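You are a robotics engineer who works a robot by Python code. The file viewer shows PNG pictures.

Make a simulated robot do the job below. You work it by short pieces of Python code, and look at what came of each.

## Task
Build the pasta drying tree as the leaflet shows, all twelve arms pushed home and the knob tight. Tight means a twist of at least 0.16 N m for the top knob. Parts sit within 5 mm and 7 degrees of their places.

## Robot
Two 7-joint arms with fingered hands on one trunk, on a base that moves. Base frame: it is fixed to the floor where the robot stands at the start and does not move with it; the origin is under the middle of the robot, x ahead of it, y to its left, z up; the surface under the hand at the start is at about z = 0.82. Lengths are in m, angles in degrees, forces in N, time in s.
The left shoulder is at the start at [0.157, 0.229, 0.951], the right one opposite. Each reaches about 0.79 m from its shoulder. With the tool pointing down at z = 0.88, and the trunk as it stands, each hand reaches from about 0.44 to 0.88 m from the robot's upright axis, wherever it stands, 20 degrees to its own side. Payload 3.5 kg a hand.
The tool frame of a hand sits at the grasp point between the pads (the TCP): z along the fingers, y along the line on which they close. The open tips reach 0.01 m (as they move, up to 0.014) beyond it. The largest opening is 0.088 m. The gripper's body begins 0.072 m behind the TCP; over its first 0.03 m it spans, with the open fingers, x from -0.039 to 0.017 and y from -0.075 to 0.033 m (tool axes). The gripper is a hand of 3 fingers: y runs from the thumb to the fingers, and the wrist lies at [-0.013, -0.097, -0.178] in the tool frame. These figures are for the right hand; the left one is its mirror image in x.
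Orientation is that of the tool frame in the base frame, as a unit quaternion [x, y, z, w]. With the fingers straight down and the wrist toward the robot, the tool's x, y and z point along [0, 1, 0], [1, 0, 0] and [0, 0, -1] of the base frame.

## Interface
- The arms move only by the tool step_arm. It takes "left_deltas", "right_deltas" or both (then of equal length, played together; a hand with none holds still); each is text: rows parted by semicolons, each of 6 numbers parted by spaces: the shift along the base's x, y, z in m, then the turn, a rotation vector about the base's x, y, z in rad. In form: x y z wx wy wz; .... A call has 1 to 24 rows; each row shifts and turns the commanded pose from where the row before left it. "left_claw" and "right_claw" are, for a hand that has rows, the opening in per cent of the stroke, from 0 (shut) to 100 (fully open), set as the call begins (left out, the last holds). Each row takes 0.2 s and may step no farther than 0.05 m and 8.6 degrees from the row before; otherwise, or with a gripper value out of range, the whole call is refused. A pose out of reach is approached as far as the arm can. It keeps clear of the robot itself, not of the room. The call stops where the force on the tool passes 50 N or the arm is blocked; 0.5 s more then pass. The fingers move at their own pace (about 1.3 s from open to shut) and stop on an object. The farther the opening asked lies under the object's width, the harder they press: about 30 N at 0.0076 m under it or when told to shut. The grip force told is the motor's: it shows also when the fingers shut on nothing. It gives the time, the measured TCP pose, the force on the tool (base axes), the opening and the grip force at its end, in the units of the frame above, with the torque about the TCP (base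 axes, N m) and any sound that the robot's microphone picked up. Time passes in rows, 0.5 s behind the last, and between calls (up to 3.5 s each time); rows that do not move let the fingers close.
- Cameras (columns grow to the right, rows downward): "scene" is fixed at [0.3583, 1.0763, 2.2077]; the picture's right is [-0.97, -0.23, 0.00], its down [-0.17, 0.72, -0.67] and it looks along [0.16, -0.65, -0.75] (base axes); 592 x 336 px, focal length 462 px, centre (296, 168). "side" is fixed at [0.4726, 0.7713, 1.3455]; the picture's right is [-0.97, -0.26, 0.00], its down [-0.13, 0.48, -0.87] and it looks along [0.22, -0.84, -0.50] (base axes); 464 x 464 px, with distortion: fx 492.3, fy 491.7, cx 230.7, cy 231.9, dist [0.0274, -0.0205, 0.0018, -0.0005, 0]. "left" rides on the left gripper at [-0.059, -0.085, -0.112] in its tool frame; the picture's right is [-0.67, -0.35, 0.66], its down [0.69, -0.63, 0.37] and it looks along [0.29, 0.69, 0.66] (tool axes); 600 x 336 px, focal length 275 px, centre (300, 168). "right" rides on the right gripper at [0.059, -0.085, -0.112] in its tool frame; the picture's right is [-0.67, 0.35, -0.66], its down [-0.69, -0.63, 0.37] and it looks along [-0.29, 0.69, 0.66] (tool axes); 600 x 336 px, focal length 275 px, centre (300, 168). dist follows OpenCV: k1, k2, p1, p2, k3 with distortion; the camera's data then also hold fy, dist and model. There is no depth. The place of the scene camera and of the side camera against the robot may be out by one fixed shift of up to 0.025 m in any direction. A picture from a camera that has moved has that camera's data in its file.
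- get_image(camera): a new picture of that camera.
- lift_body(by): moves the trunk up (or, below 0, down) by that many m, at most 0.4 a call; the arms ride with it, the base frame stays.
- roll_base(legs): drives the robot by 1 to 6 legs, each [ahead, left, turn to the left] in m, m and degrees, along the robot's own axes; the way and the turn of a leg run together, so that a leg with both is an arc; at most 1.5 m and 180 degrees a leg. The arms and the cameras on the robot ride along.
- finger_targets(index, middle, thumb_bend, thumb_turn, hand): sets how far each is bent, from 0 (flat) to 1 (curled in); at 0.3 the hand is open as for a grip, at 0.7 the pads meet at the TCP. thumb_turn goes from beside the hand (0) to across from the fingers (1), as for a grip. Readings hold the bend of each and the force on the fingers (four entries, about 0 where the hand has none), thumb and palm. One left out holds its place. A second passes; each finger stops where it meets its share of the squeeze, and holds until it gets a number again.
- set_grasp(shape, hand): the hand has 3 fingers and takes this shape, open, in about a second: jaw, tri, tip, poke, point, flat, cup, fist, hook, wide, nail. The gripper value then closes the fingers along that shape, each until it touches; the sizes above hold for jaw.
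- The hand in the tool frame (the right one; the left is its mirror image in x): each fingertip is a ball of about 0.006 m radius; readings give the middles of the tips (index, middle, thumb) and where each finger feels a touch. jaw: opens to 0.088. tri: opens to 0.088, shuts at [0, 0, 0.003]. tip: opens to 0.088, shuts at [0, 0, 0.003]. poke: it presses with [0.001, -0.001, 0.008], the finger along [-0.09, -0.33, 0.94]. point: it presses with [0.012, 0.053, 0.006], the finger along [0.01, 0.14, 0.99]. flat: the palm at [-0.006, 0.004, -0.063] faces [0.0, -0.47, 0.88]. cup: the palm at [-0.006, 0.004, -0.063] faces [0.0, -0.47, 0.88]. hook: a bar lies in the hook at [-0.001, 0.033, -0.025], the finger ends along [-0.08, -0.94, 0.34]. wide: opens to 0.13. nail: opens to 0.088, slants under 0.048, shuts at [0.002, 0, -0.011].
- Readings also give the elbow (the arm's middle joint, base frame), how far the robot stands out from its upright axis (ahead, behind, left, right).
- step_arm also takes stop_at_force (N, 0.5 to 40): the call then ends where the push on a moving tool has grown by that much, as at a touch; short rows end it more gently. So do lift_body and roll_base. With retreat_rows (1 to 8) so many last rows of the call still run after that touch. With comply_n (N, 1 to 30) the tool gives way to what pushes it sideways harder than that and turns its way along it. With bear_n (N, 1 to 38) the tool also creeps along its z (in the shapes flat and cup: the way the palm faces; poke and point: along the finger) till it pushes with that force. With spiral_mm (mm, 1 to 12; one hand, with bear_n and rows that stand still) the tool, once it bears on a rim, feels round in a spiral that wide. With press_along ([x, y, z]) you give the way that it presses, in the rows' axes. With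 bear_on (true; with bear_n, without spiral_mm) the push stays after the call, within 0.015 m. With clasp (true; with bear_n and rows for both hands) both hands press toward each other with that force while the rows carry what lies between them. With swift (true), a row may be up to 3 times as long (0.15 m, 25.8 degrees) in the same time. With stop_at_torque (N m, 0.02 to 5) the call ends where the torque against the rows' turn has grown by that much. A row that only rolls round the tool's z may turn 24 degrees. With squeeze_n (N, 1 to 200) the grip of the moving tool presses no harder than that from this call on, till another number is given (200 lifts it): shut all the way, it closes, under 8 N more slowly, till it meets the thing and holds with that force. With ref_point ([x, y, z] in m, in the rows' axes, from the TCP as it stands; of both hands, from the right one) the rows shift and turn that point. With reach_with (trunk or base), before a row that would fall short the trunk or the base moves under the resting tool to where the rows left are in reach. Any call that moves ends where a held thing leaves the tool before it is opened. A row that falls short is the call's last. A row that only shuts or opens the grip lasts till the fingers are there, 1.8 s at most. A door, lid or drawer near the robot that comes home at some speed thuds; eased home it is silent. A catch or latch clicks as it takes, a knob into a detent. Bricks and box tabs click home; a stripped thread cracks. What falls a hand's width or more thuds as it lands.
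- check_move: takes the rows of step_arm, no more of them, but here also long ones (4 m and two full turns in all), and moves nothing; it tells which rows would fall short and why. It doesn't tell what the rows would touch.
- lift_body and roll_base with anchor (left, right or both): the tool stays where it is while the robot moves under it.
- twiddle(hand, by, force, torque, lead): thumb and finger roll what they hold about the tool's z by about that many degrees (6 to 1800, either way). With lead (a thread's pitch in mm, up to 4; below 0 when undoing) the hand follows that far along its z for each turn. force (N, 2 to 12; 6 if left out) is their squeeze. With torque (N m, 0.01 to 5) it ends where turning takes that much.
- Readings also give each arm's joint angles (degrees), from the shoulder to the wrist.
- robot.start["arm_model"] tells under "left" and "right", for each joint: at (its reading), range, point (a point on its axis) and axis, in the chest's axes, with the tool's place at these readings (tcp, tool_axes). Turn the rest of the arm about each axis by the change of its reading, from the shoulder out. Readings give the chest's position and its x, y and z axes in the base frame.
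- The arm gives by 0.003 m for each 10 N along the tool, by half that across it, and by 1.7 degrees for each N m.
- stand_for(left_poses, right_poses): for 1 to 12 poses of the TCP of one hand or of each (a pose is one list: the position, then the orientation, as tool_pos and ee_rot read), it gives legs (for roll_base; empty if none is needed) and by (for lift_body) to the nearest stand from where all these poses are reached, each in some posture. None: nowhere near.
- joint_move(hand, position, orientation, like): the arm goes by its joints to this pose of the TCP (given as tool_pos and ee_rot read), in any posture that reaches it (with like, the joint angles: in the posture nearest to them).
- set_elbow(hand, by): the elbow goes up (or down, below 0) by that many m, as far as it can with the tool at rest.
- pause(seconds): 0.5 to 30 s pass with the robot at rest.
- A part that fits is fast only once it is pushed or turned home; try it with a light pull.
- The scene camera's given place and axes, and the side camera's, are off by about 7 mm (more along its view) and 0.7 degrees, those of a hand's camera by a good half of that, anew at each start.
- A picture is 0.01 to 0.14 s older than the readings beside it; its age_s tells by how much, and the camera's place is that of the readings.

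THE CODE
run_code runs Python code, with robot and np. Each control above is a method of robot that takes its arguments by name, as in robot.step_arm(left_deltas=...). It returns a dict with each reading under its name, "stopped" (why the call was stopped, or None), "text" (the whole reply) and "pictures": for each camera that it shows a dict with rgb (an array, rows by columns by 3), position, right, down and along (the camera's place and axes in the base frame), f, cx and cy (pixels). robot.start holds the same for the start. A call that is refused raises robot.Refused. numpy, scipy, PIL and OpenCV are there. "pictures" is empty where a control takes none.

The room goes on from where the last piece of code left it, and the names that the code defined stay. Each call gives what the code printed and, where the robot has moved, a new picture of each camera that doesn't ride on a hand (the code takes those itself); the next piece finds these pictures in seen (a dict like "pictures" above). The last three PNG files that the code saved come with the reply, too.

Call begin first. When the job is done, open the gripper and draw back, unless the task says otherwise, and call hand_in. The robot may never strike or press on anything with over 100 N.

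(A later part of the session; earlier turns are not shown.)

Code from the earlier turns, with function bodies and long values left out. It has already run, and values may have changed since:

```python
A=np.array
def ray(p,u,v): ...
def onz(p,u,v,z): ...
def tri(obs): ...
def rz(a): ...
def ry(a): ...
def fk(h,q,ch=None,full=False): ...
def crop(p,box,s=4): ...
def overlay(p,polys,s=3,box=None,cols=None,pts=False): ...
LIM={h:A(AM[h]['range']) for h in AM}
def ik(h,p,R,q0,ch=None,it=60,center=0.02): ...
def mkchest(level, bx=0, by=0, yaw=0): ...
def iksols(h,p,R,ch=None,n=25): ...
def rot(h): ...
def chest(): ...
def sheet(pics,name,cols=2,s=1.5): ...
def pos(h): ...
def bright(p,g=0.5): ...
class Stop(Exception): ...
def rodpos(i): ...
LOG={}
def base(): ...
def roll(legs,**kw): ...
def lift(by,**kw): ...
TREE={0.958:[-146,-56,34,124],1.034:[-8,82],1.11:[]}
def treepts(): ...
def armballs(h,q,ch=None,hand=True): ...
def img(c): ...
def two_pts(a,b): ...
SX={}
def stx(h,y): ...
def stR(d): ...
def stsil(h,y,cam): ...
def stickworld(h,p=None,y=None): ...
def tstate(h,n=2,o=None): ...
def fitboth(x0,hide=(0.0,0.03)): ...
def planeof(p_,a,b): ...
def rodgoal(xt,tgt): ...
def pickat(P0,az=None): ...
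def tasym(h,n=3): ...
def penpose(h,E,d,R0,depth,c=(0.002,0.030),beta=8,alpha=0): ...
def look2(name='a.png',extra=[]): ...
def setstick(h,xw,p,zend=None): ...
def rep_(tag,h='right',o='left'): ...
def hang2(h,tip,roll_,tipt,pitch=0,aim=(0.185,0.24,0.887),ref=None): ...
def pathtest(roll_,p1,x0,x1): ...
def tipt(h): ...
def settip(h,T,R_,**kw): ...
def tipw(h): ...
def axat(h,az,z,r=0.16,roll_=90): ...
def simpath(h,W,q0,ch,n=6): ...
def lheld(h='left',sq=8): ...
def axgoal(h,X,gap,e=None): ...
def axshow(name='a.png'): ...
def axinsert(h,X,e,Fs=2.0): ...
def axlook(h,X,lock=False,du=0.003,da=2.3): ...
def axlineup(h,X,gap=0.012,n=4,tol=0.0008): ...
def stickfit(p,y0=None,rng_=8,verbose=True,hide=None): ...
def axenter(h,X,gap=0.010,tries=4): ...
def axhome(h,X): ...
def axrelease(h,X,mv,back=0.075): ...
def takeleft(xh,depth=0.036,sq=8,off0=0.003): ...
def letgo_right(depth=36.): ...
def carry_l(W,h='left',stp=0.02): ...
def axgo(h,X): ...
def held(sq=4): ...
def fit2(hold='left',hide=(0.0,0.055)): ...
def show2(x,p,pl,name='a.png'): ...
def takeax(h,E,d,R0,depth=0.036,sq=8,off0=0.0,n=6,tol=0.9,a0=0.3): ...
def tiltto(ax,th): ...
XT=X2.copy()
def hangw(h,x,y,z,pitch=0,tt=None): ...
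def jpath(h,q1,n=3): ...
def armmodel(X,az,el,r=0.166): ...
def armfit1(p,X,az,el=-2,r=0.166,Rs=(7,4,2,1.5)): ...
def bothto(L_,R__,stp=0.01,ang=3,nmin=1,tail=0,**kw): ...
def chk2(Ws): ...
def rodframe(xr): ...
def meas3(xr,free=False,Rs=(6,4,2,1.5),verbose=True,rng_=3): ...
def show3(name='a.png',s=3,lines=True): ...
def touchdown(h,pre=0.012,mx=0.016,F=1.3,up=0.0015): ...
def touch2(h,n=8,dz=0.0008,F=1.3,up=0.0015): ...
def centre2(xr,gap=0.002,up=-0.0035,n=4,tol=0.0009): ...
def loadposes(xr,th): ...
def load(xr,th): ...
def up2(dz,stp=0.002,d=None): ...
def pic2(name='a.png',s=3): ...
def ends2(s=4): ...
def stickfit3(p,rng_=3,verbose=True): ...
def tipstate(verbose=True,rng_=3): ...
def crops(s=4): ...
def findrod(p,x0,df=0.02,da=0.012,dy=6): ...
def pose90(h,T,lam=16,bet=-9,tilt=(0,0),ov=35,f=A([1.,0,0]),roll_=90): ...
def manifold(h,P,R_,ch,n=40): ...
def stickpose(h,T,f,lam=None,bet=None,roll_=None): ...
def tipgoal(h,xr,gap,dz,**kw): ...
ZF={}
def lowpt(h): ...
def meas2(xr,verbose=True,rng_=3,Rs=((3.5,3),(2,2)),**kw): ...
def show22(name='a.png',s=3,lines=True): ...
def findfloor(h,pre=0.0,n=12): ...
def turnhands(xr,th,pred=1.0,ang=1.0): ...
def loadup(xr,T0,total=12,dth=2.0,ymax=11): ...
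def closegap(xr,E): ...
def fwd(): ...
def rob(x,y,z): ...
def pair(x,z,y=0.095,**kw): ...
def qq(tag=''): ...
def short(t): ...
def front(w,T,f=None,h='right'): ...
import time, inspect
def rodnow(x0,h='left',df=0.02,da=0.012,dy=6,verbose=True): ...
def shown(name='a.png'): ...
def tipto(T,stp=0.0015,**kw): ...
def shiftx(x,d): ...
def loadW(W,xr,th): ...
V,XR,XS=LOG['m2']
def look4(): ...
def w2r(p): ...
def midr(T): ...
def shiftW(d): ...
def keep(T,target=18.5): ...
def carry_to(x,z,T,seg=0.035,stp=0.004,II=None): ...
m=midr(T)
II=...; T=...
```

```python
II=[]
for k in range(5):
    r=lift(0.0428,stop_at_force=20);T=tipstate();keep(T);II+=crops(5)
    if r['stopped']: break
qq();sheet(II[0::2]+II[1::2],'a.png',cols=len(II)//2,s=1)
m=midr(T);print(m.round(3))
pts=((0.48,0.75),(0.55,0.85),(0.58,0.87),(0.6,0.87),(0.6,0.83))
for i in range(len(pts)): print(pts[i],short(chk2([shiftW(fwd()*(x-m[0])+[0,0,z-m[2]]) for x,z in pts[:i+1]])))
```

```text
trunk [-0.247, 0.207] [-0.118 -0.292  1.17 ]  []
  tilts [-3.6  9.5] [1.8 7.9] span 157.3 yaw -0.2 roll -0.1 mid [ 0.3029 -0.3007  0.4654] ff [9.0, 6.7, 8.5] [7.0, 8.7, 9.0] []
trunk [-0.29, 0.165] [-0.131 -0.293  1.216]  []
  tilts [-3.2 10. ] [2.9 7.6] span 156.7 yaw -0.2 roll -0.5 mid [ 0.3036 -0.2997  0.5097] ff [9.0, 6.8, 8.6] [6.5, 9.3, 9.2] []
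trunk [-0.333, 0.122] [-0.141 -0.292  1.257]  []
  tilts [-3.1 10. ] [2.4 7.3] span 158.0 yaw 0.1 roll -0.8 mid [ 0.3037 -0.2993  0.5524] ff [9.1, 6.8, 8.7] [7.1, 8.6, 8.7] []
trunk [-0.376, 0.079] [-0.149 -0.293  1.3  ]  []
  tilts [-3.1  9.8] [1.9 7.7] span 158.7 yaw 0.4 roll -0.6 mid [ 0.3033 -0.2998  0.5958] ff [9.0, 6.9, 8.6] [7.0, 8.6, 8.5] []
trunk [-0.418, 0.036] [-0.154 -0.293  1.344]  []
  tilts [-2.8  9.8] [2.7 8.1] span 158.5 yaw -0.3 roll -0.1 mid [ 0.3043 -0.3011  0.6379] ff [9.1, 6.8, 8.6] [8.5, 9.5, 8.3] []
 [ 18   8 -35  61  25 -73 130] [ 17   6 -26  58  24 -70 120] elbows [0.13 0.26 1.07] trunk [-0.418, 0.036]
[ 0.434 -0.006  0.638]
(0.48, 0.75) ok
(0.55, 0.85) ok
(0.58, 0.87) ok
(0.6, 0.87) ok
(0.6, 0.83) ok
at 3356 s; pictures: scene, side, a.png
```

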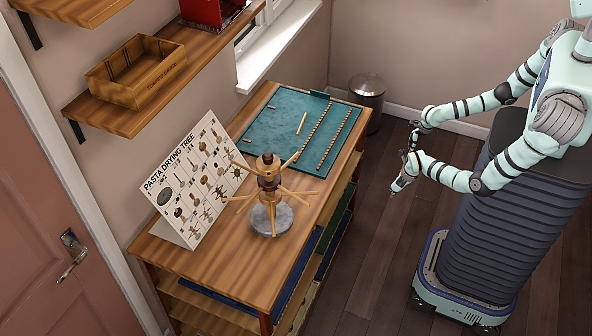

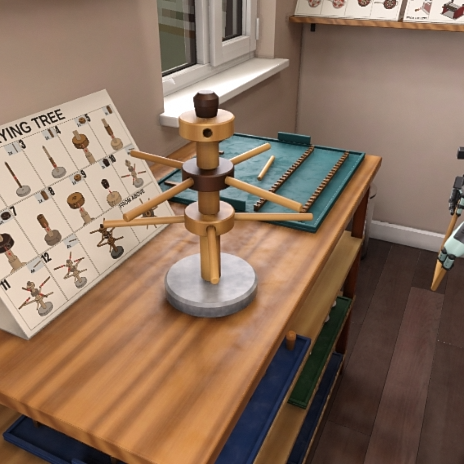

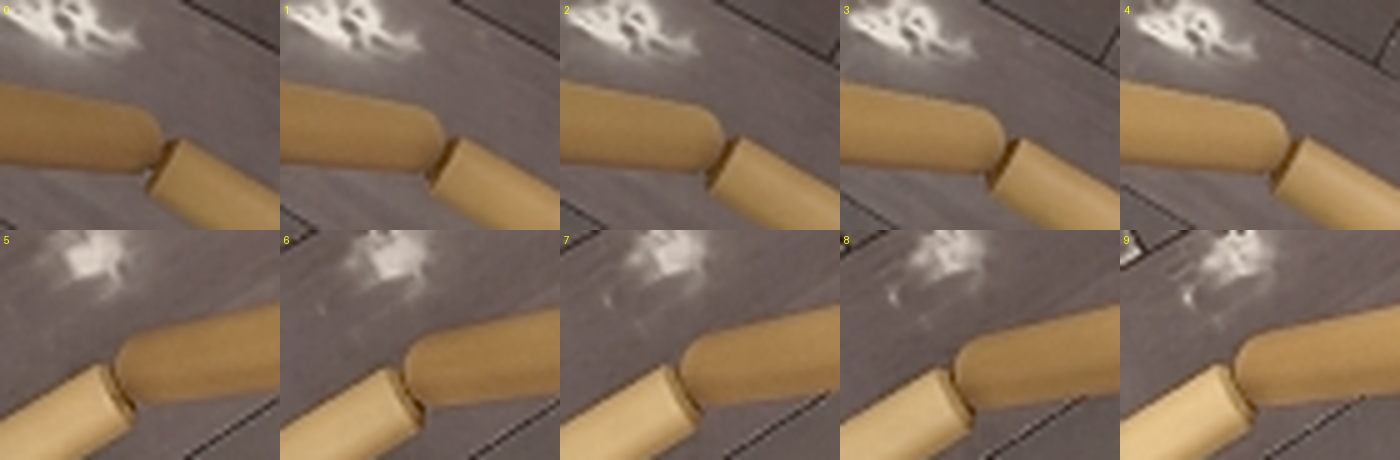

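```python
II=[]
T=carry_to(0.48,0.75,T,II=II);T=carry_to(0.55,0.85,T,II=II);T=carry_to(0.575,0.875,T,II=II)
sheet(II[0::2]+II[1::2],'a.png',cols=len(II)//2,s=1)
print([ (i,rodpos(i).round(3)) for i in range(12)])
```

```text
tilts [-2.7  9.6] [2.8 7.9] span 158.3 yaw -0.2 roll 0.0 mid [ 0.3158 -0.3008  0.6661] ff [9.0, 6.8, 8.5] [8.1, 9.0, 8.4] []
  tilts [-2.8  9.3] [3.1 8.2] span 157.8 yaw 0.4 roll 0.1 mid [ 0.3276 -0.3015  0.6946] ff [9.0, 6.7, 8.5] [5.9, 8.3, 8.3] []
  tilts [-2.8  9.3] [3.2 8.3] span 158.2 yaw 0.6 roll 0.1 mid [ 0.3389 -0.3016  0.7225] ff [8.9, 6.7, 8.4] [5.9, 8.4, 8.1] []
  tilts [-2.7  9.2] [2.9 8.5] span 158.7 yaw 0.5 roll 0.2 mid [ 0.3501 -0.302   0.7506] ff [9.0, 6.5, 8.4] [6.4, 7.9, 8.2] []
 [ 22  12 -30  78  40 -98 137] [ 23  13 -28  76  42 -95 132] elbows [0.16 0.28 1.08] trunk [-0.418, 0.036]
  tilts [-2.5  9.7] [2.9 8.4] span 159.8 yaw 0.5 roll 0.1 mid [ 0.3681 -0.3017  0.7752] ff [8.8, 6.4, 8.4] [6.4, 7.8, 8.0] []
  tilts [-2.4 10.3] [3.1 8.1] span 160.1 yaw 0.7 roll -0.3 mid [ 0.3861 -0.3005  0.7998] ff [8.8, 6.7, 8.6] [6.1, 8.6, 8.4] []
  tilts [-2.3 10.7] [3.1 8.4] span 161.4 yaw 1.3 roll -0.6 mid [ 0.404  -0.3001  0.8246] ff [9.0, 6.9, 8.8] [6.3, 8.7, 8.4] []
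  tilts [-2.9 10.5] [3.1 8.3] span 160.8 yaw 1.0 roll -0.7 mid [ 0.4222 -0.3003  0.8494] ff [8.9, 8.0, 8.7] [6.3, 8.6, 8.4] []
 [  36   12  -23   76   51 -113  139] [  37   12  -21   72   52 -110  134] elbows [0.22 0.26 1.12] trunk [-0.418, 0.036]
  tilts [-2.6 10.2] [2.7 8.4] span 160.9 yaw 1.1 roll -0.5 mid [ 0.4451 -0.3011  0.8745] ff [9.2, 7.4, 8.5] [6.8, 7.8, 8.1] []
 [  41   11  -21   71   52 -114  138] [  42   12  -19   68   53 -112  133] elbows [0.24 0.26 1.14] trunk [-0.418, 0.036]
[(0, array([ 0.57 , -0.075,  0.844])), (1, array([ 0.57 , -0.111,  0.844])), (2, array([ 0.57 , -0.147,  0.844])), (3, array([ 0.571, -0.183,  0.844])), (4, array([ 0.571, -0.219,  0.844])), (5, array([ 0.571, -0.255,  0.844])), (6, array([ 0.571, -0.291,  0.844])), (7, array([ 0.571, -0.327,  0.844])), (8, array([ 0.572, -0.363,  0.844])), (9, array([ 0.572, -0.399,  0.844])), (10, array([ 0.572, -0.435,  0.844])), (11, array([ 0.572, -0.471,  0.844]))]
at 3375 s; pictures: scene, side, a.png
```

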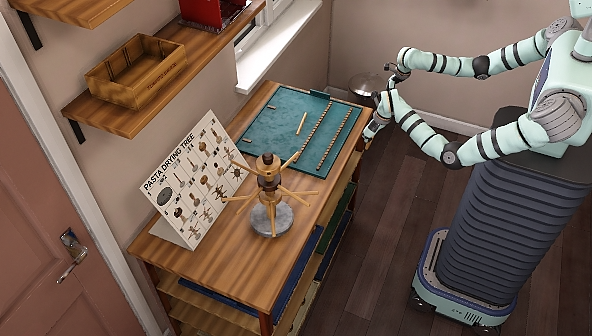

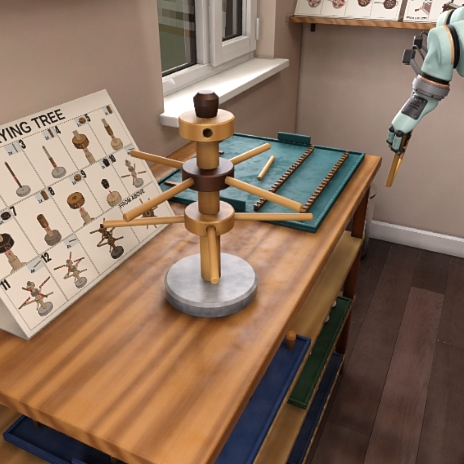

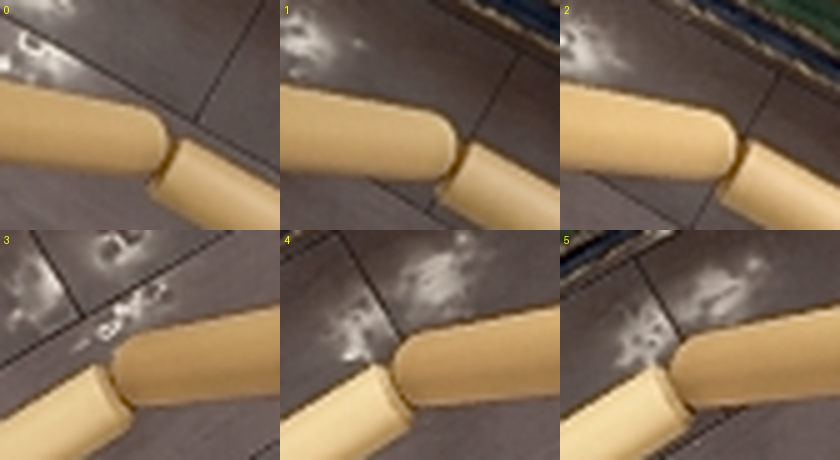

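```python
roll([[0.10,0,0]]);T=tipstate();keep(T)
roll([[0.10,0,0]]);T=tipstate();keep(T)
V=LOG['ts'];m=0.5*(T['left']+T['right'])
L_=[A([[u,-0.45,0.8272],[u,-0.1,0.8272]]) for u in(0.62,0.645,0.67)]
sheet([overlay(bright(V[h],0.8),L_,2) for h in V],'a.png',cols=1,s=1)
```

```text
base [-0.027 -0.291 -0.8  ]  []
  tilts [-2.7 10. ] [3.2 8.7] span 159.8 yaw 1.2 roll -0.8 mid [ 0.5475 -0.3018  0.8724] ff [9.0, 7.3, 8.5] [6.1, 8.4, 8.3] []
base [ 0.07  -0.295 -0.7  ]  []
  tilts [-2.7 10. ] [3.3 8.7] span 161.0 yaw 1.2 roll -0.6 mid [ 0.6474 -0.3039  0.8725] ff [9.0, 7.1, 8.6] [6.1, 8.3, 8.2] []
at 3380 s; pictures: scene, side, a.png
```

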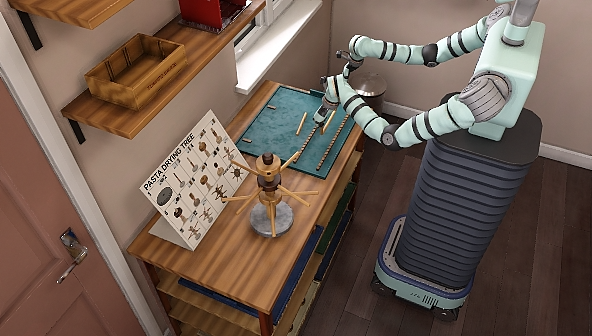

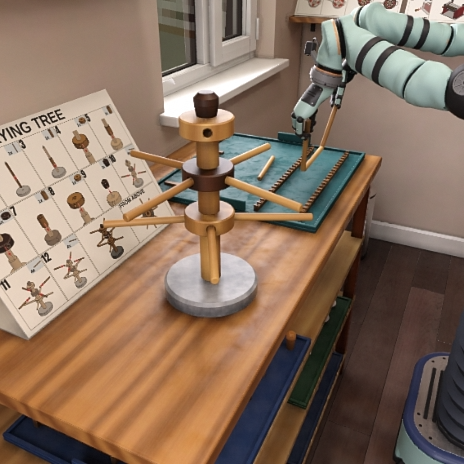

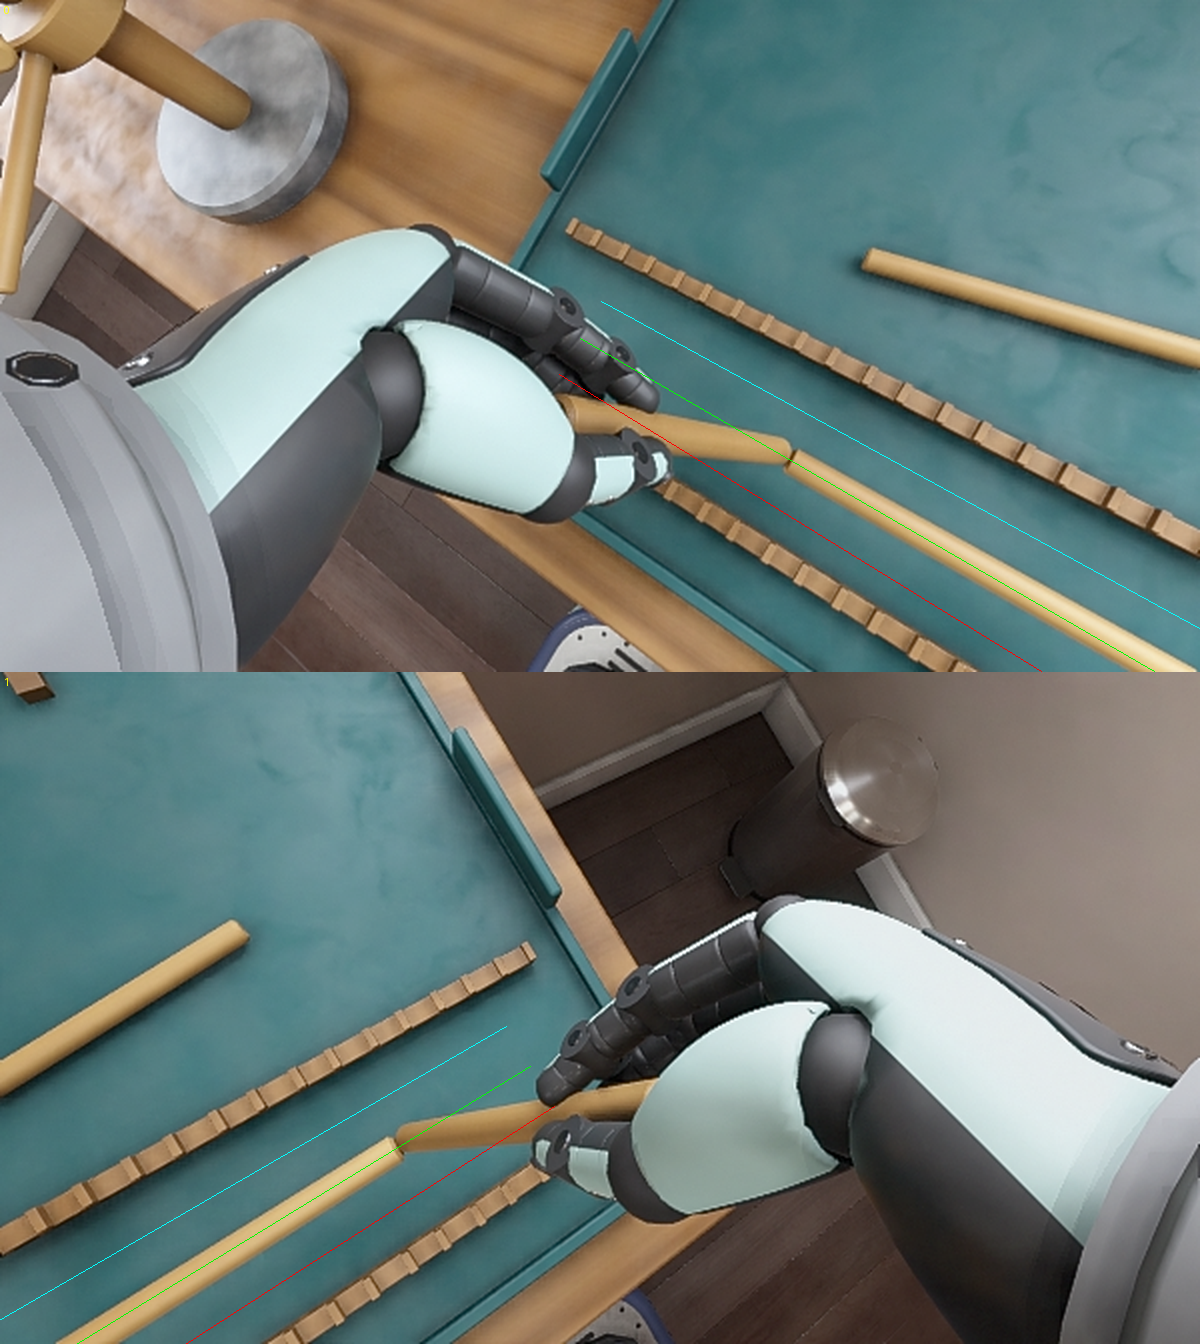

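```python
m=0.5*(T['left']+T['right']);up2(0.838-m[2],stp=0.003);T=tipstate();II=crops(5)
m=0.5*(T['left']+T['right']);up2(0.8315-m[2],stp=0.001);T=tipstate();II+=crops(5)
xr=two_pts(T['left'],T['right']);C,a,f=rodframe(xr)
for k in range(5):
    turnhands(xr,-2.5,pred=0.8);T=tipstate()
II+=crops(5)
bothto(*[(pos(h)+a*s*0.012+[0,0,0.003],rot(h)) for h,s in(('left',1),('right',-1))],stp=0.002,tail=1);T=tipstate();II+=crops(5)
sheet(II[0::2]+II[1::2],'a.png',cols=len(II)//2,s=1)
```

```text
tilts [-4.3  8.9] [3.3 8.9] span 159.6 yaw -0.6 roll -0.4 mid [ 0.6461 -0.3066  0.8396] ff [9.0, 7.4, 8.8] [6.1, 8.5, 8.1] []
  tilts [-4.  10.1] [2.8 8.8] span 161.1 yaw -0.5 roll -0.4 mid [ 0.6456 -0.3053  0.8311] ff [9.1, 7.1, 8.9] [6.8, 8.4, 8.8] []
  tilts [-4.   7.4] [3.2 5.9] span 160.6 yaw -0.4 roll -0.2 mid [ 0.6446 -0.3046  0.8314] ff [9.6, 7.3, 8.9] [6.1, 8.1, 8.4] []
  tilts [-4.4  5.7] [3.5 3.2] span 161.2 yaw -0.8 roll -0.3 mid [ 0.6433 -0.304   0.8314] ff [9.2, 6.8, 8.6] [6.0, 7.9, 8.6] []
  tilts [-4.6  5. ] [3.  3.4] span 169.9 yaw -0.7 roll 0.1 mid [ 0.6429 -0.3049  0.8298] ff [8.9, 6.6, 8.4] [6.0, 7.8, 8.3] []
  tilts [-5.   3.1] [3.  2.9] span 173.9 yaw -0.7 roll 0.4 mid [ 0.6428 -0.3055  0.8289] ff [8.7, 6.3, 8.5] [6.2, 7.3, 8.3] []
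  tilts [-5.7  1.7] [3.3 1. ] span 175.9 yaw -0.9 roll 0.4 mid [ 0.6427 -0.3059  0.8289] ff [7.4, 3.6, 8.1] [6.2, 7.3, 8.3] []
  tilts [-2.5  3.7] [3.  1.8] span 206.9 yaw 0.5 roll -0.4 mid [ 0.6405 -0.3041  0.8303] ff [7.3, 4.1, 8.1] [5.9, 8.2, 8.6] []
at 3395 s; pictures: scene, side, a.png
```

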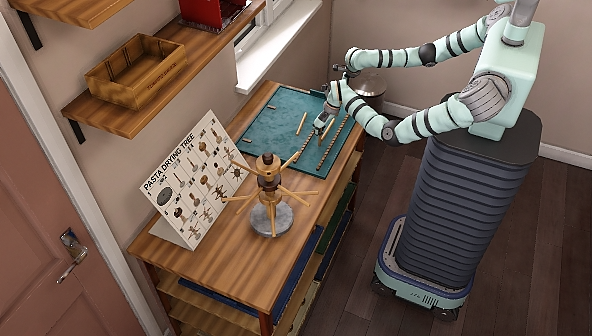

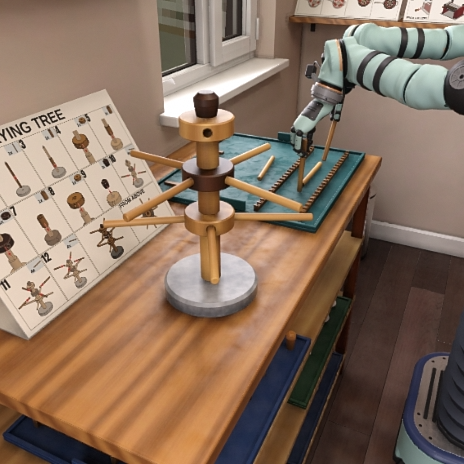

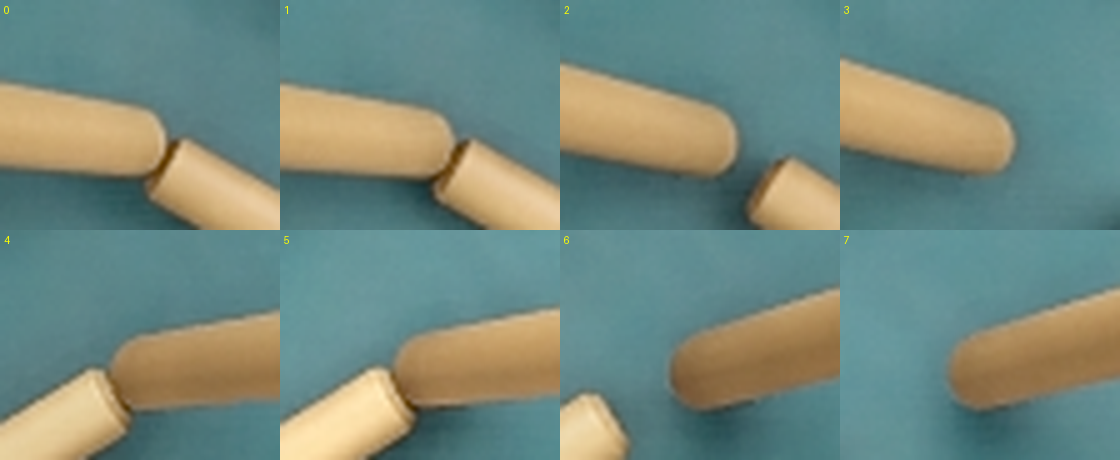

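```python
up2(0.06,stp=0.006);ZF['left']=0.8268;ZF['right']=0.8265
x6=two_pts([0.632,-0.23,0.8332],[0.632,-0.38,0.8332]);x6,E=meas2n(x6,df=0.025);show22()
print(XT,XR if not isinstance(XR,dict) else '',TREE)
```

```text
left  gap 20.5 fwd -3.2 up 58.3 lean in 16.8 back -7.0 tilt [-3.3  2.5] ff [7.1, 4.6, 7.7] end [ 0.6439 -0.2292  0.8328] -90.2 L 150.5
  right gap 21.1 fwd -2.1 up 58.6 lean in 19.6 back -4.5 tilt [2.9 1.4] ff [5.9, 8.2, 8.4] end [ 0.6416 -0.3797  0.8325] -90.2 L 150.5
[  0.6541   0.2212   1.1116 210.637   -0.0035  -0.0028]  {0.958: [-149, -59, 31, 121], 1.034: [-13, 77, -103, 167], 1.11: []}
at 3397 s; pictures: scene, side, a.png
```

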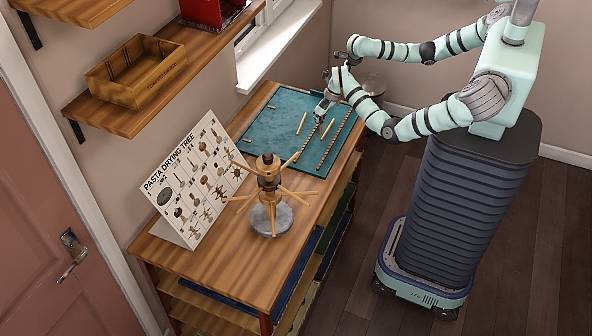

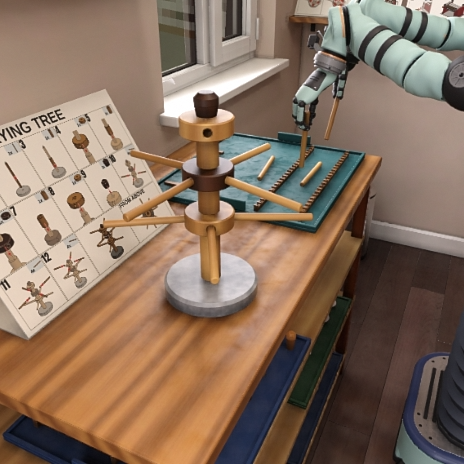

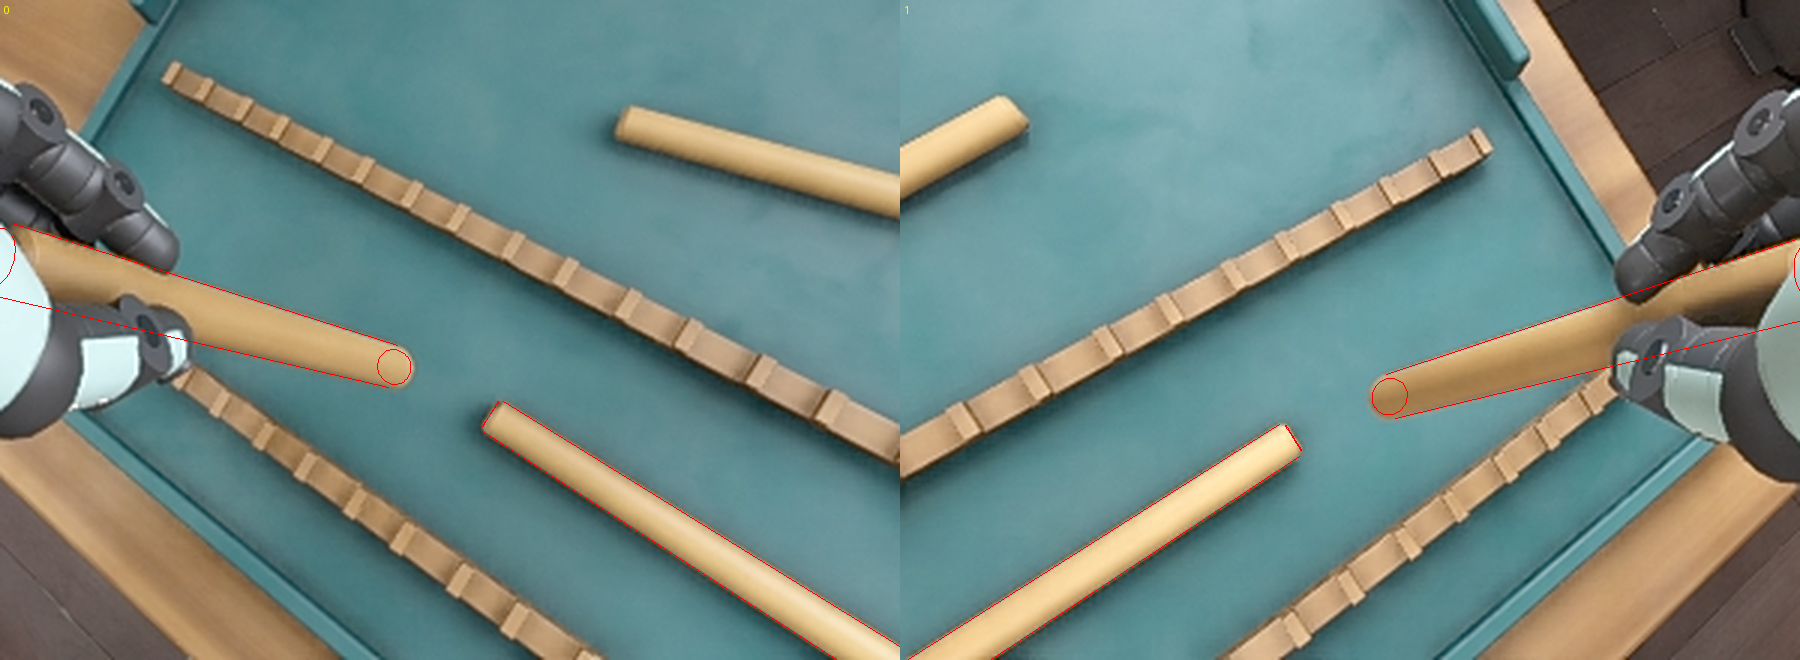

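```python
ps=img('scene');pd=img('side')
crop(ps,(0,0,420,336),4).save('a.png');crop(pd,(0,0,464,464),3).save('b.png')
```

```text
at 3397 s; pictures: a.png, b.png
```

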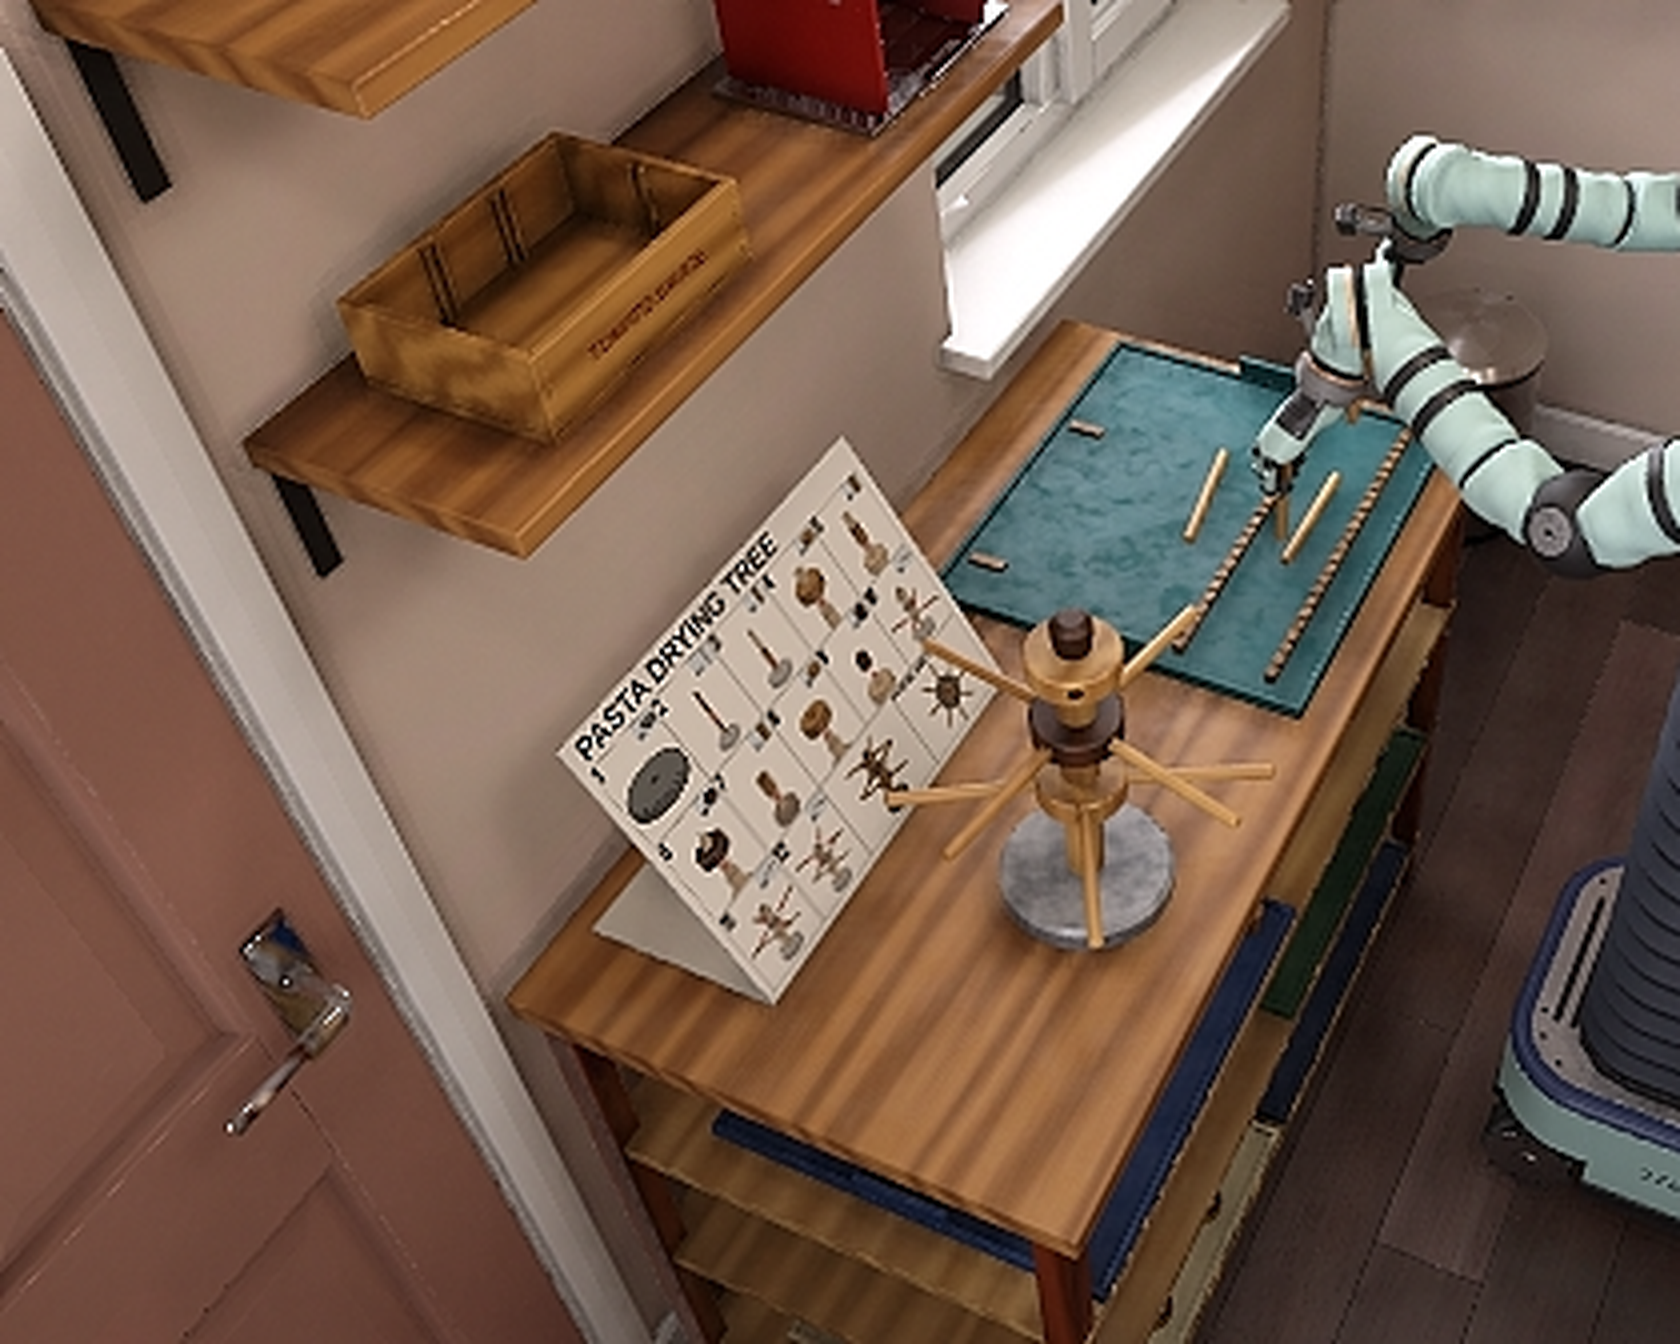

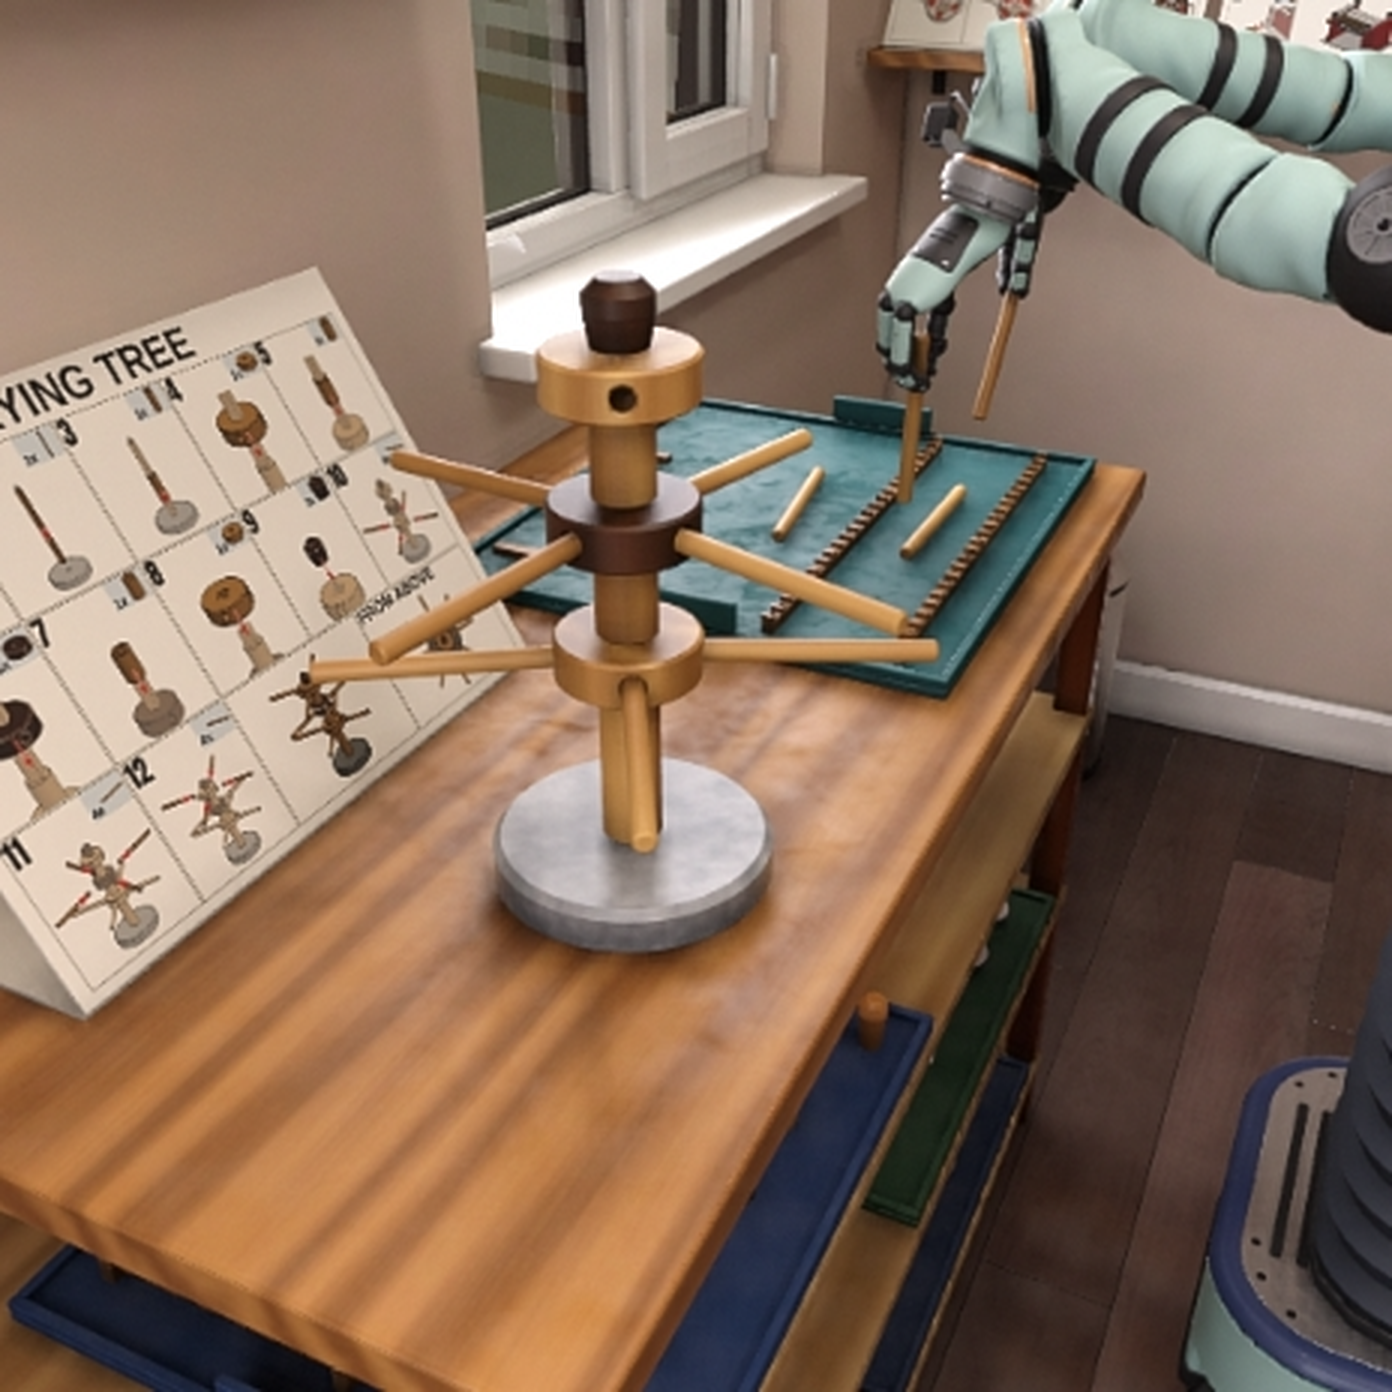

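```python
for n,(u,v) in dict(backleft=(510,998),frontleft=(1078,1245),backright=(1066,322),leafFL=(775,1003),leafBL=(595,930)).items(): print(n,onz(ps,u/4,v/4,0.82).round(3))
print('leaf top right',tri([(ps,842/4,436/4),(pd,317/3,267/3)]))
print('leaf front left',tri([(ps,775/4,1003/4),(pd,86/3,1018/3)]))
print('sill',tri([(ps,985/4,360/4),(pd,530/3,355/3)]))
print('table front right',onz(pd,1145/3,472/3,0.82))
zt=tri([(ps,842/4,436/4),(pd,317/3,267/3)])[0][2];print('leaf top left',onz(ps,556/4,752/4,zt))
def onu(p,u,v,U): d=ray(p,u,v);o=A(p['position']);return o+d*(U-o[0])/d[0]
for U in(1.07,1.1,1.13):
    b=onu(ps,245/4,445/4,U);print(U,'shelf back-left top',b.round(3),'front-left',onz(ps,522/4,535/4,b[2]).round(3),'front-right',onz(ps,1060/4,5/4,b[2]).round(3),'bracket bottom',onu(ps,325/4,575/4,U).round(3),'handle',onu(ps,232/4,1130/4,U-0.05).round(3))
print(LIM)
```

```text
backleft [1.058 0.543 0.82 ]
frontleft [0.503 0.542 0.82 ]
backright [ 1.053 -0.524  0.82 ]
leafFL [0.844 0.452 0.82 ]
leafBL [1.034 0.453 0.82 ]
leaf top right (array([0.9944, 0.0248, 1.0825]), [array([ 0.2, -0.1]), array([-0.4,  0.1])])
leaf front left (array([0.8439, 0.4513, 0.8201]), [array([ 0.1, -0.1]), array([-0.3,  0.2])])
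sill (array([ 1.034 , -0.3007,  0.9267]), [array([ 0.1, -0. ]), array([-0.2,  0. ])])
table front right [ 0.5101 -0.5302  0.82  ]
leaf top left [0.9995 0.4494 1.0825]
1.07 shelf back-left top [1.07  0.53  1.439] front-left [0.857 0.525 1.439] front-right [ 0.855 -0.187  1.439] bracket bottom [1.07  0.519 1.313] handle [1.02  0.8   1.045]
1.1 shelf back-left top [1.1   0.512 1.414] front-left [0.88  0.506 1.414] front-right [ 0.878 -0.229  1.414] bracket bottom [1.1   0.5   1.284] handle [1.05  0.789 1.005]
1.13 shelf back-left top [1.13  0.493 1.388] front-left [0.903 0.487 1.388] front-right [ 0.901 -0.271  1.388] bracket bottom [1.13  0.481 1.255] handle [1.08  0.779 0.964]
{'left': array([[ -66.,  170.],
       [ -23.,  147.],
       [-147.,  147.],
       [   2.,  144.],
       [-164.,  164.],
       [-164.,  164.],
       [-172.,  172.]]), 'right': array([[ -66.,  170.],
       [ -23.,  147.],
       [-147.,  147.],
       [   2.,  144.],
       [-164.,  164.],
       [-164.,  164.],
       [-172.,  172.]])}
at 3397 s; pictures: none, as the robot has not moved
```

```python
c_,M_=chest();print(w2r(c_).round(3),np.degrees(np.arcsin(-M_[2,0])).round(1),mkchest(0.22)[0].round(3),mkchest(0.418)[0].round(3))
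PT418=np.degrees(np.arcsin(-M_[2,0]))
def chest_at2(b,lv):
    L_=[0.14,0.204,0.247,0.29,0.333,0.376,0.418];x=np.interp(lv,L_,[0.052,0.026,0.011,-0.002,-0.012,-0.02,-0.025]);z=np.interp(lv,L_,[1.055,1.124,1.17,1.216,1.257,1.3,1.344])
    a=np.interp(x,[-0.025,0.0112,0.0516],[PT418,7.26,15.2]);Rz=rz(b[2]).as_matrix()
    return Rz@A([x,0,z])+np.r_[b[:2],0],Rz@ry(a).as_matrix()
def boxd(B,lo,hi): return np.linalg.norm(np.maximum(0,np.maximum(A(lo)-B,B-A(hi))),axis=1)
LEAF=A([[0.844+0.153*t,v_,0.82+0.263*t] for t in np.linspace(0,1,12) for v_ in np.linspace(0.025,0.452,18)])
def roomclr(h,q,ch=None,verbose=False):
    B,r=armballs(h,q,ch);P,rp=treepts()
    d=dict(tree=(np.linalg.norm(B[:,None]-P[None],axis=2)-r[:,None]-rp[None]).min(),table=(boxd(B,[0.5,-0.53,0],[1.06,0.545,0.85])-r).min(),wall=(1.07-B[:,0]-r).min(),
      shelf=(boxd(B,[0.855,-0.2,1.405],[1.1,0.53,1.8])-r).min(),bracket=(boxd(B,[0.92,0.49,1.30],[1.1,0.53,1.41])-r).min(),leaf=(np.linalg.norm(B[:,None]-LEAF[None],axis=2)-r[:,None]).min(),
      door=(boxd(B,[1.0,0.66,0.95],[1.1,0.85,1.12])-r).min(),frame=(boxd(B,[1.04,0.58,0],[1.1,0.68,2])-r).min())
    return {k:round(float(v),3) for k,v in d.items()}
def baseclr(b):
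    t=np.linspace(0,2*np.pi,60);S=np.c_[0.27*np.sign(np.cos(t))*np.abs(np.cos(t))**0.4,0.29*np.sign(np.sin(t))*np.abs(np.sin(t))**0.4,np.full(60,0.2)]
    P=rz(b[2]).apply(S)+np.r_[b[:2],0];return min(boxd(P,[0.5,-0.53,0],[1.06,0.545,0.85]).min(),(1.04-P[:,0]).min())
def search(h,az,bs,lvs=(0.22,0.33),roll_=90,n=6):
    out=[]
    for b in bs:
        if baseclr(b)<0.04: continue
        for lv in lvs:
            ch=chest_at2(b,lv);p1,R1=axat(h,az,1.111,0.20,roll_);p2,_=axat(h,az,1.111,0.12,roll_)
            if np.linalg.norm(p2+R1.apply([0,-0.097,-0.178])-fk(h,np.zeros(7),ch,True)[2][1])>0.75: continue
            for m,q,el in iksols(h,p1,R1,ch,n)[:3]:
                q2,e,m2=ik(h,p2,R1,q,ch)
                if e>1e-3: continue
                c=roomclr(h,q,ch);c2=roomclr(h,q2,ch);cm=min(min(c.values()),min(v for k,v in c2.items() if k!='tree'))
                out.append((round(min(m,m2)),cm,tuple(np.round(b,2)),lv,q.round(),q2.round(),el.round(2)))
    return out
t0=time.time()
o301=search('right',301,[(u,v_,hd) for hd in(0,20,40) for u in(0.0,0.09,0.18) for v_ in(-0.4,-0.25,-0.1,0.05,0.2)])
print(time.time()-t0,len(o301))
for o in sorted([o for o in o301 if o[1]>0.03 and o[4][3]>30],key=lambda o:-o[0])[:15]: print(o[0],o[1],A(o[2]),o[3],o[4],o[5],o[6])
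```

```text
[-0.024 -0.001  1.346] 0.4 [0.018 0.    1.143] [-0.029  0.     1.329]
7.728540897369385 21
48 0.136 [ 0.09 -0.1  40.  ] 0.22 [  78.   68.  -49.   50.  -82.  111. -113.] [ 78.  63. -46.  60. -81.  99. -97.] [ 0.6  -0.26  1.16]
44 0.136 [ 0.09 -0.1  40.  ] 0.22 [ 102.   72. -103.   51.  -42.   99. -122.] [ 103.   69.  -98.   61.  -40.   85. -108.] [ 0.59 -0.25  1.22]
41 0.136 [ 0.09  0.05 40.  ] 0.22 [  77.   90.  -68.   57.  -65.  116. -131.] [  75.   90.  -64.   74.  -58.   98. -112.] [ 0.57 -0.21  1.2 ]
35 0.136 [ 0.09  0.05 40.  ] 0.22 [ 101.   90. -108.   57.  -48.  112. -137.] [ 102.   91. -101.   74.  -44.   93. -119.] [ 0.57 -0.2   1.23]
35 0.136 [ 0.09  0.05 40.  ] 0.22 [ 101.   90. -108.   57.  -48.  112. -137.] [ 102.   91. -101.   74.  -44.   93. -119.] [ 0.57 -0.2   1.23]
28 0.136 [ 0.09  0.05 40.  ] 0.33 [  72.   75.  -90.   43.  -51.  109. -144.] [  72.   78.  -85.   63.  -46.   88. -125.] [ 0.57 -0.18  1.27]
28 0.136 [ 0.09  0.05 40.  ] 0.33 [  72.   75.  -91.   43.  -50.  109. -144.] [  72.   78.  -86.   63.  -45.   88. -125.] [ 0.57 -0.18  1.27]
27 0.136 [ 0.09  0.05 40.  ] 0.33 [  74.   75.  -96.   43.  -47.  108. -145.] [  75.   78.  -91.   63.  -42.   88. -127.] [ 0.57 -0.17  1.28]
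12 0.136 [ 0.09 -0.1  40.  ] 0.22 [ 115.   67. -135.   50. -138.  -99.  108.] [ 118.   64. -130.   60. -148.  -84.  108.] [ 0.58 -0.23  1.26]
3 0.136 [ 0.09  0.2  40.  ] 0.22 [  66.   96.  -64.   40.  -88.  150. -169.] [  53.  104.  -52.   70.  -59.  117. -137.] [ 0.55 -0.09  1.19]
3 0.136 [ 0.09  0.2  40.  ] 0.22 [  67.   96.  -66.   40.  -87.  150. -169.] [  55.  105.  -55.   70.  -59.  116. -137.] [ 0.55 -0.09  1.19]
2 0.136 [ 0.09  0.2  40.  ] 0.22 [  58.   94.  -50.   40. -147. -153.  140.] [  49.  104.  -47.   69. -162. -117.  122.] [ 0.55 -0.09  1.18]
at 3397 s; pictures: none, as the robot has not moved
```

```python
t0=time.time()
o31=search('left',31,[(u,v_,hd) for hd in(-60,-75,-90) for u in(0.25,0.35,0.45,0.55) for v_ in(0.75,0.82,0.87,0.93,1.0)],lvs=(0.22,0.3))
print(time.time()-t0,len(o31))
for o in sorted([o for o in o31 if o[1]>0.0 and o[4][3]>30],key=lambda o:-(min(o[0],40)/1000+o[1]))[:15]: print(o[0],o[1],A(o[2]),o[3],o[4],o[5],o[6],'baseclr %.3f'%baseclr(o[2]))
o=sorted([o for o in o31 if o[1]>0.0 and o[4][3]>30],key=lambda o:-(min(o[0],40)/1000+o[1]))[0];print(roomclr('left',o[4],chest_at2(o[2],o[3])))
```

```text
13.106130123138428 66
51 0.053 [  0.35   0.82 -75.  ] 0.22 [  63.   65.  -19.   60. -102.  113. -101.] [  66.   58.  -21.   66. -104.  105.  -88.] [0.87 0.68 1.11] baseclr 0.045
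41 0.053 [  0.35   0.82 -75.  ] 0.3 [  55.   50.   -7.   50. -123.  118. -113.] [  57.   44.  -10.   56. -121.  109. -100.] [0.83 0.67 1.15] baseclr 0.045
40 0.053 [  0.35   0.82 -75.  ] 0.3 [  55.   50.   -6.   50. -124.  118. -113.] [  57.   44.   -9.   56. -122.  110. -101.] [0.83 0.67 1.14] baseclr 0.045
48 0.053 [  0.35   0.87 -90.  ] 0.22 [  44.   76.   -0.   60. -103.  116. -103.] [  50.   70.   -4.   67. -105.  108.  -89.] [0.86 0.68 1.11] baseclr 0.057
38 0.053 [  0.35   0.87 -75.  ] 0.22 [  79.   60.  -39.   40.  -95.  111. -109.] [ 80.  54. -38.  46. -95. 102. -97.] [0.84 0.68 1.15] baseclr 0.095
38 0.053 [  0.35   0.87 -75.  ] 0.22 [  79.   60.  -36.   40.  -98.  113. -110.] [ 80.  53. -35.  46. -98. 103. -97.] [0.84 0.68 1.15] baseclr 0.095
39 0.05 [  0.35   0.87 -75.  ] 0.22 [  90.   66.  -72.   41.  -65.  102. -112.] [ 91.  61. -70.  47. -64.  91. -99.] [0.85 0.69 1.18] baseclr 0.095
49 0.047 [  0.35   0.82 -75.  ] 0.3 [  62.   62.  -41.   51.  -85.  100. -109.] [ 63.  57. -41.  57. -86.  90. -96.] [0.86 0.69 1.19] baseclr 0.045
30 0.051 [  0.45   1.   -90.  ] 0.22 [ 82.  66. -53.  38. -79.  96. -99.] [ 87.  56. -54.  32. -81.  91. -94.] [0.89 0.7  1.16] baseclr 0.186
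34 0.043 [  0.35   0.93 -90.  ] 0.22 [  93.   79.  -97.   36.  -45.  102. -120.] [  95.   76.  -93.   44.  -44.   89. -107.] [0.83 0.68 1.21] baseclr 0.117
18 0.053 [  0.45   1.   -90.  ] 0.22 [  74.   52.    0.   37.  122. -118.  154.] [  81.   45.   -5.   31.  115. -108.  151.] [0.86 0.68 1.12] baseclr 0.186
58 0.03 [  0.45   0.87 -75.  ] 0.3 [ 74.  62. -67.  62. -61.  75. -94.] [ 78.  53. -69.  60. -63.  68. -86.] [0.94 0.71 1.23] baseclr 0.064
17 0.053 [  0.45   1.   -90.  ] 0.22 [  86.   33.   66.   38.  128.  147. -142.] [  93.   27.   76.   32.  127.  129. -129.] [0.79 0.64 1.13] baseclr 0.186
58 0.029 [  0.45   0.93 -90.  ] 0.22 [ 94.  88. -89.  70. -44.  74. -94.] [ 96.  79. -88.  69. -46.  66. -84.] [0.95 0.71 1.22] baseclr 0.116
14 0.053 [  0.35   0.87 -90.  ] 0.3 [  44.   52.   26.   53.  128. -136.  158.] [  45.   49.   14.   59.  124. -120.  157.] [0.81 0.65 1.12] baseclr 0.057
{'tree': 0.134, 'table': 0.213, 'wall': 0.051, 'shelf': 0.156, 'bracket': 0.065, 'leaf': 0.056, 'door': 0.058, 'frame': 0.068}
at 3397 s; pictures: none, as the robot has not moved
```

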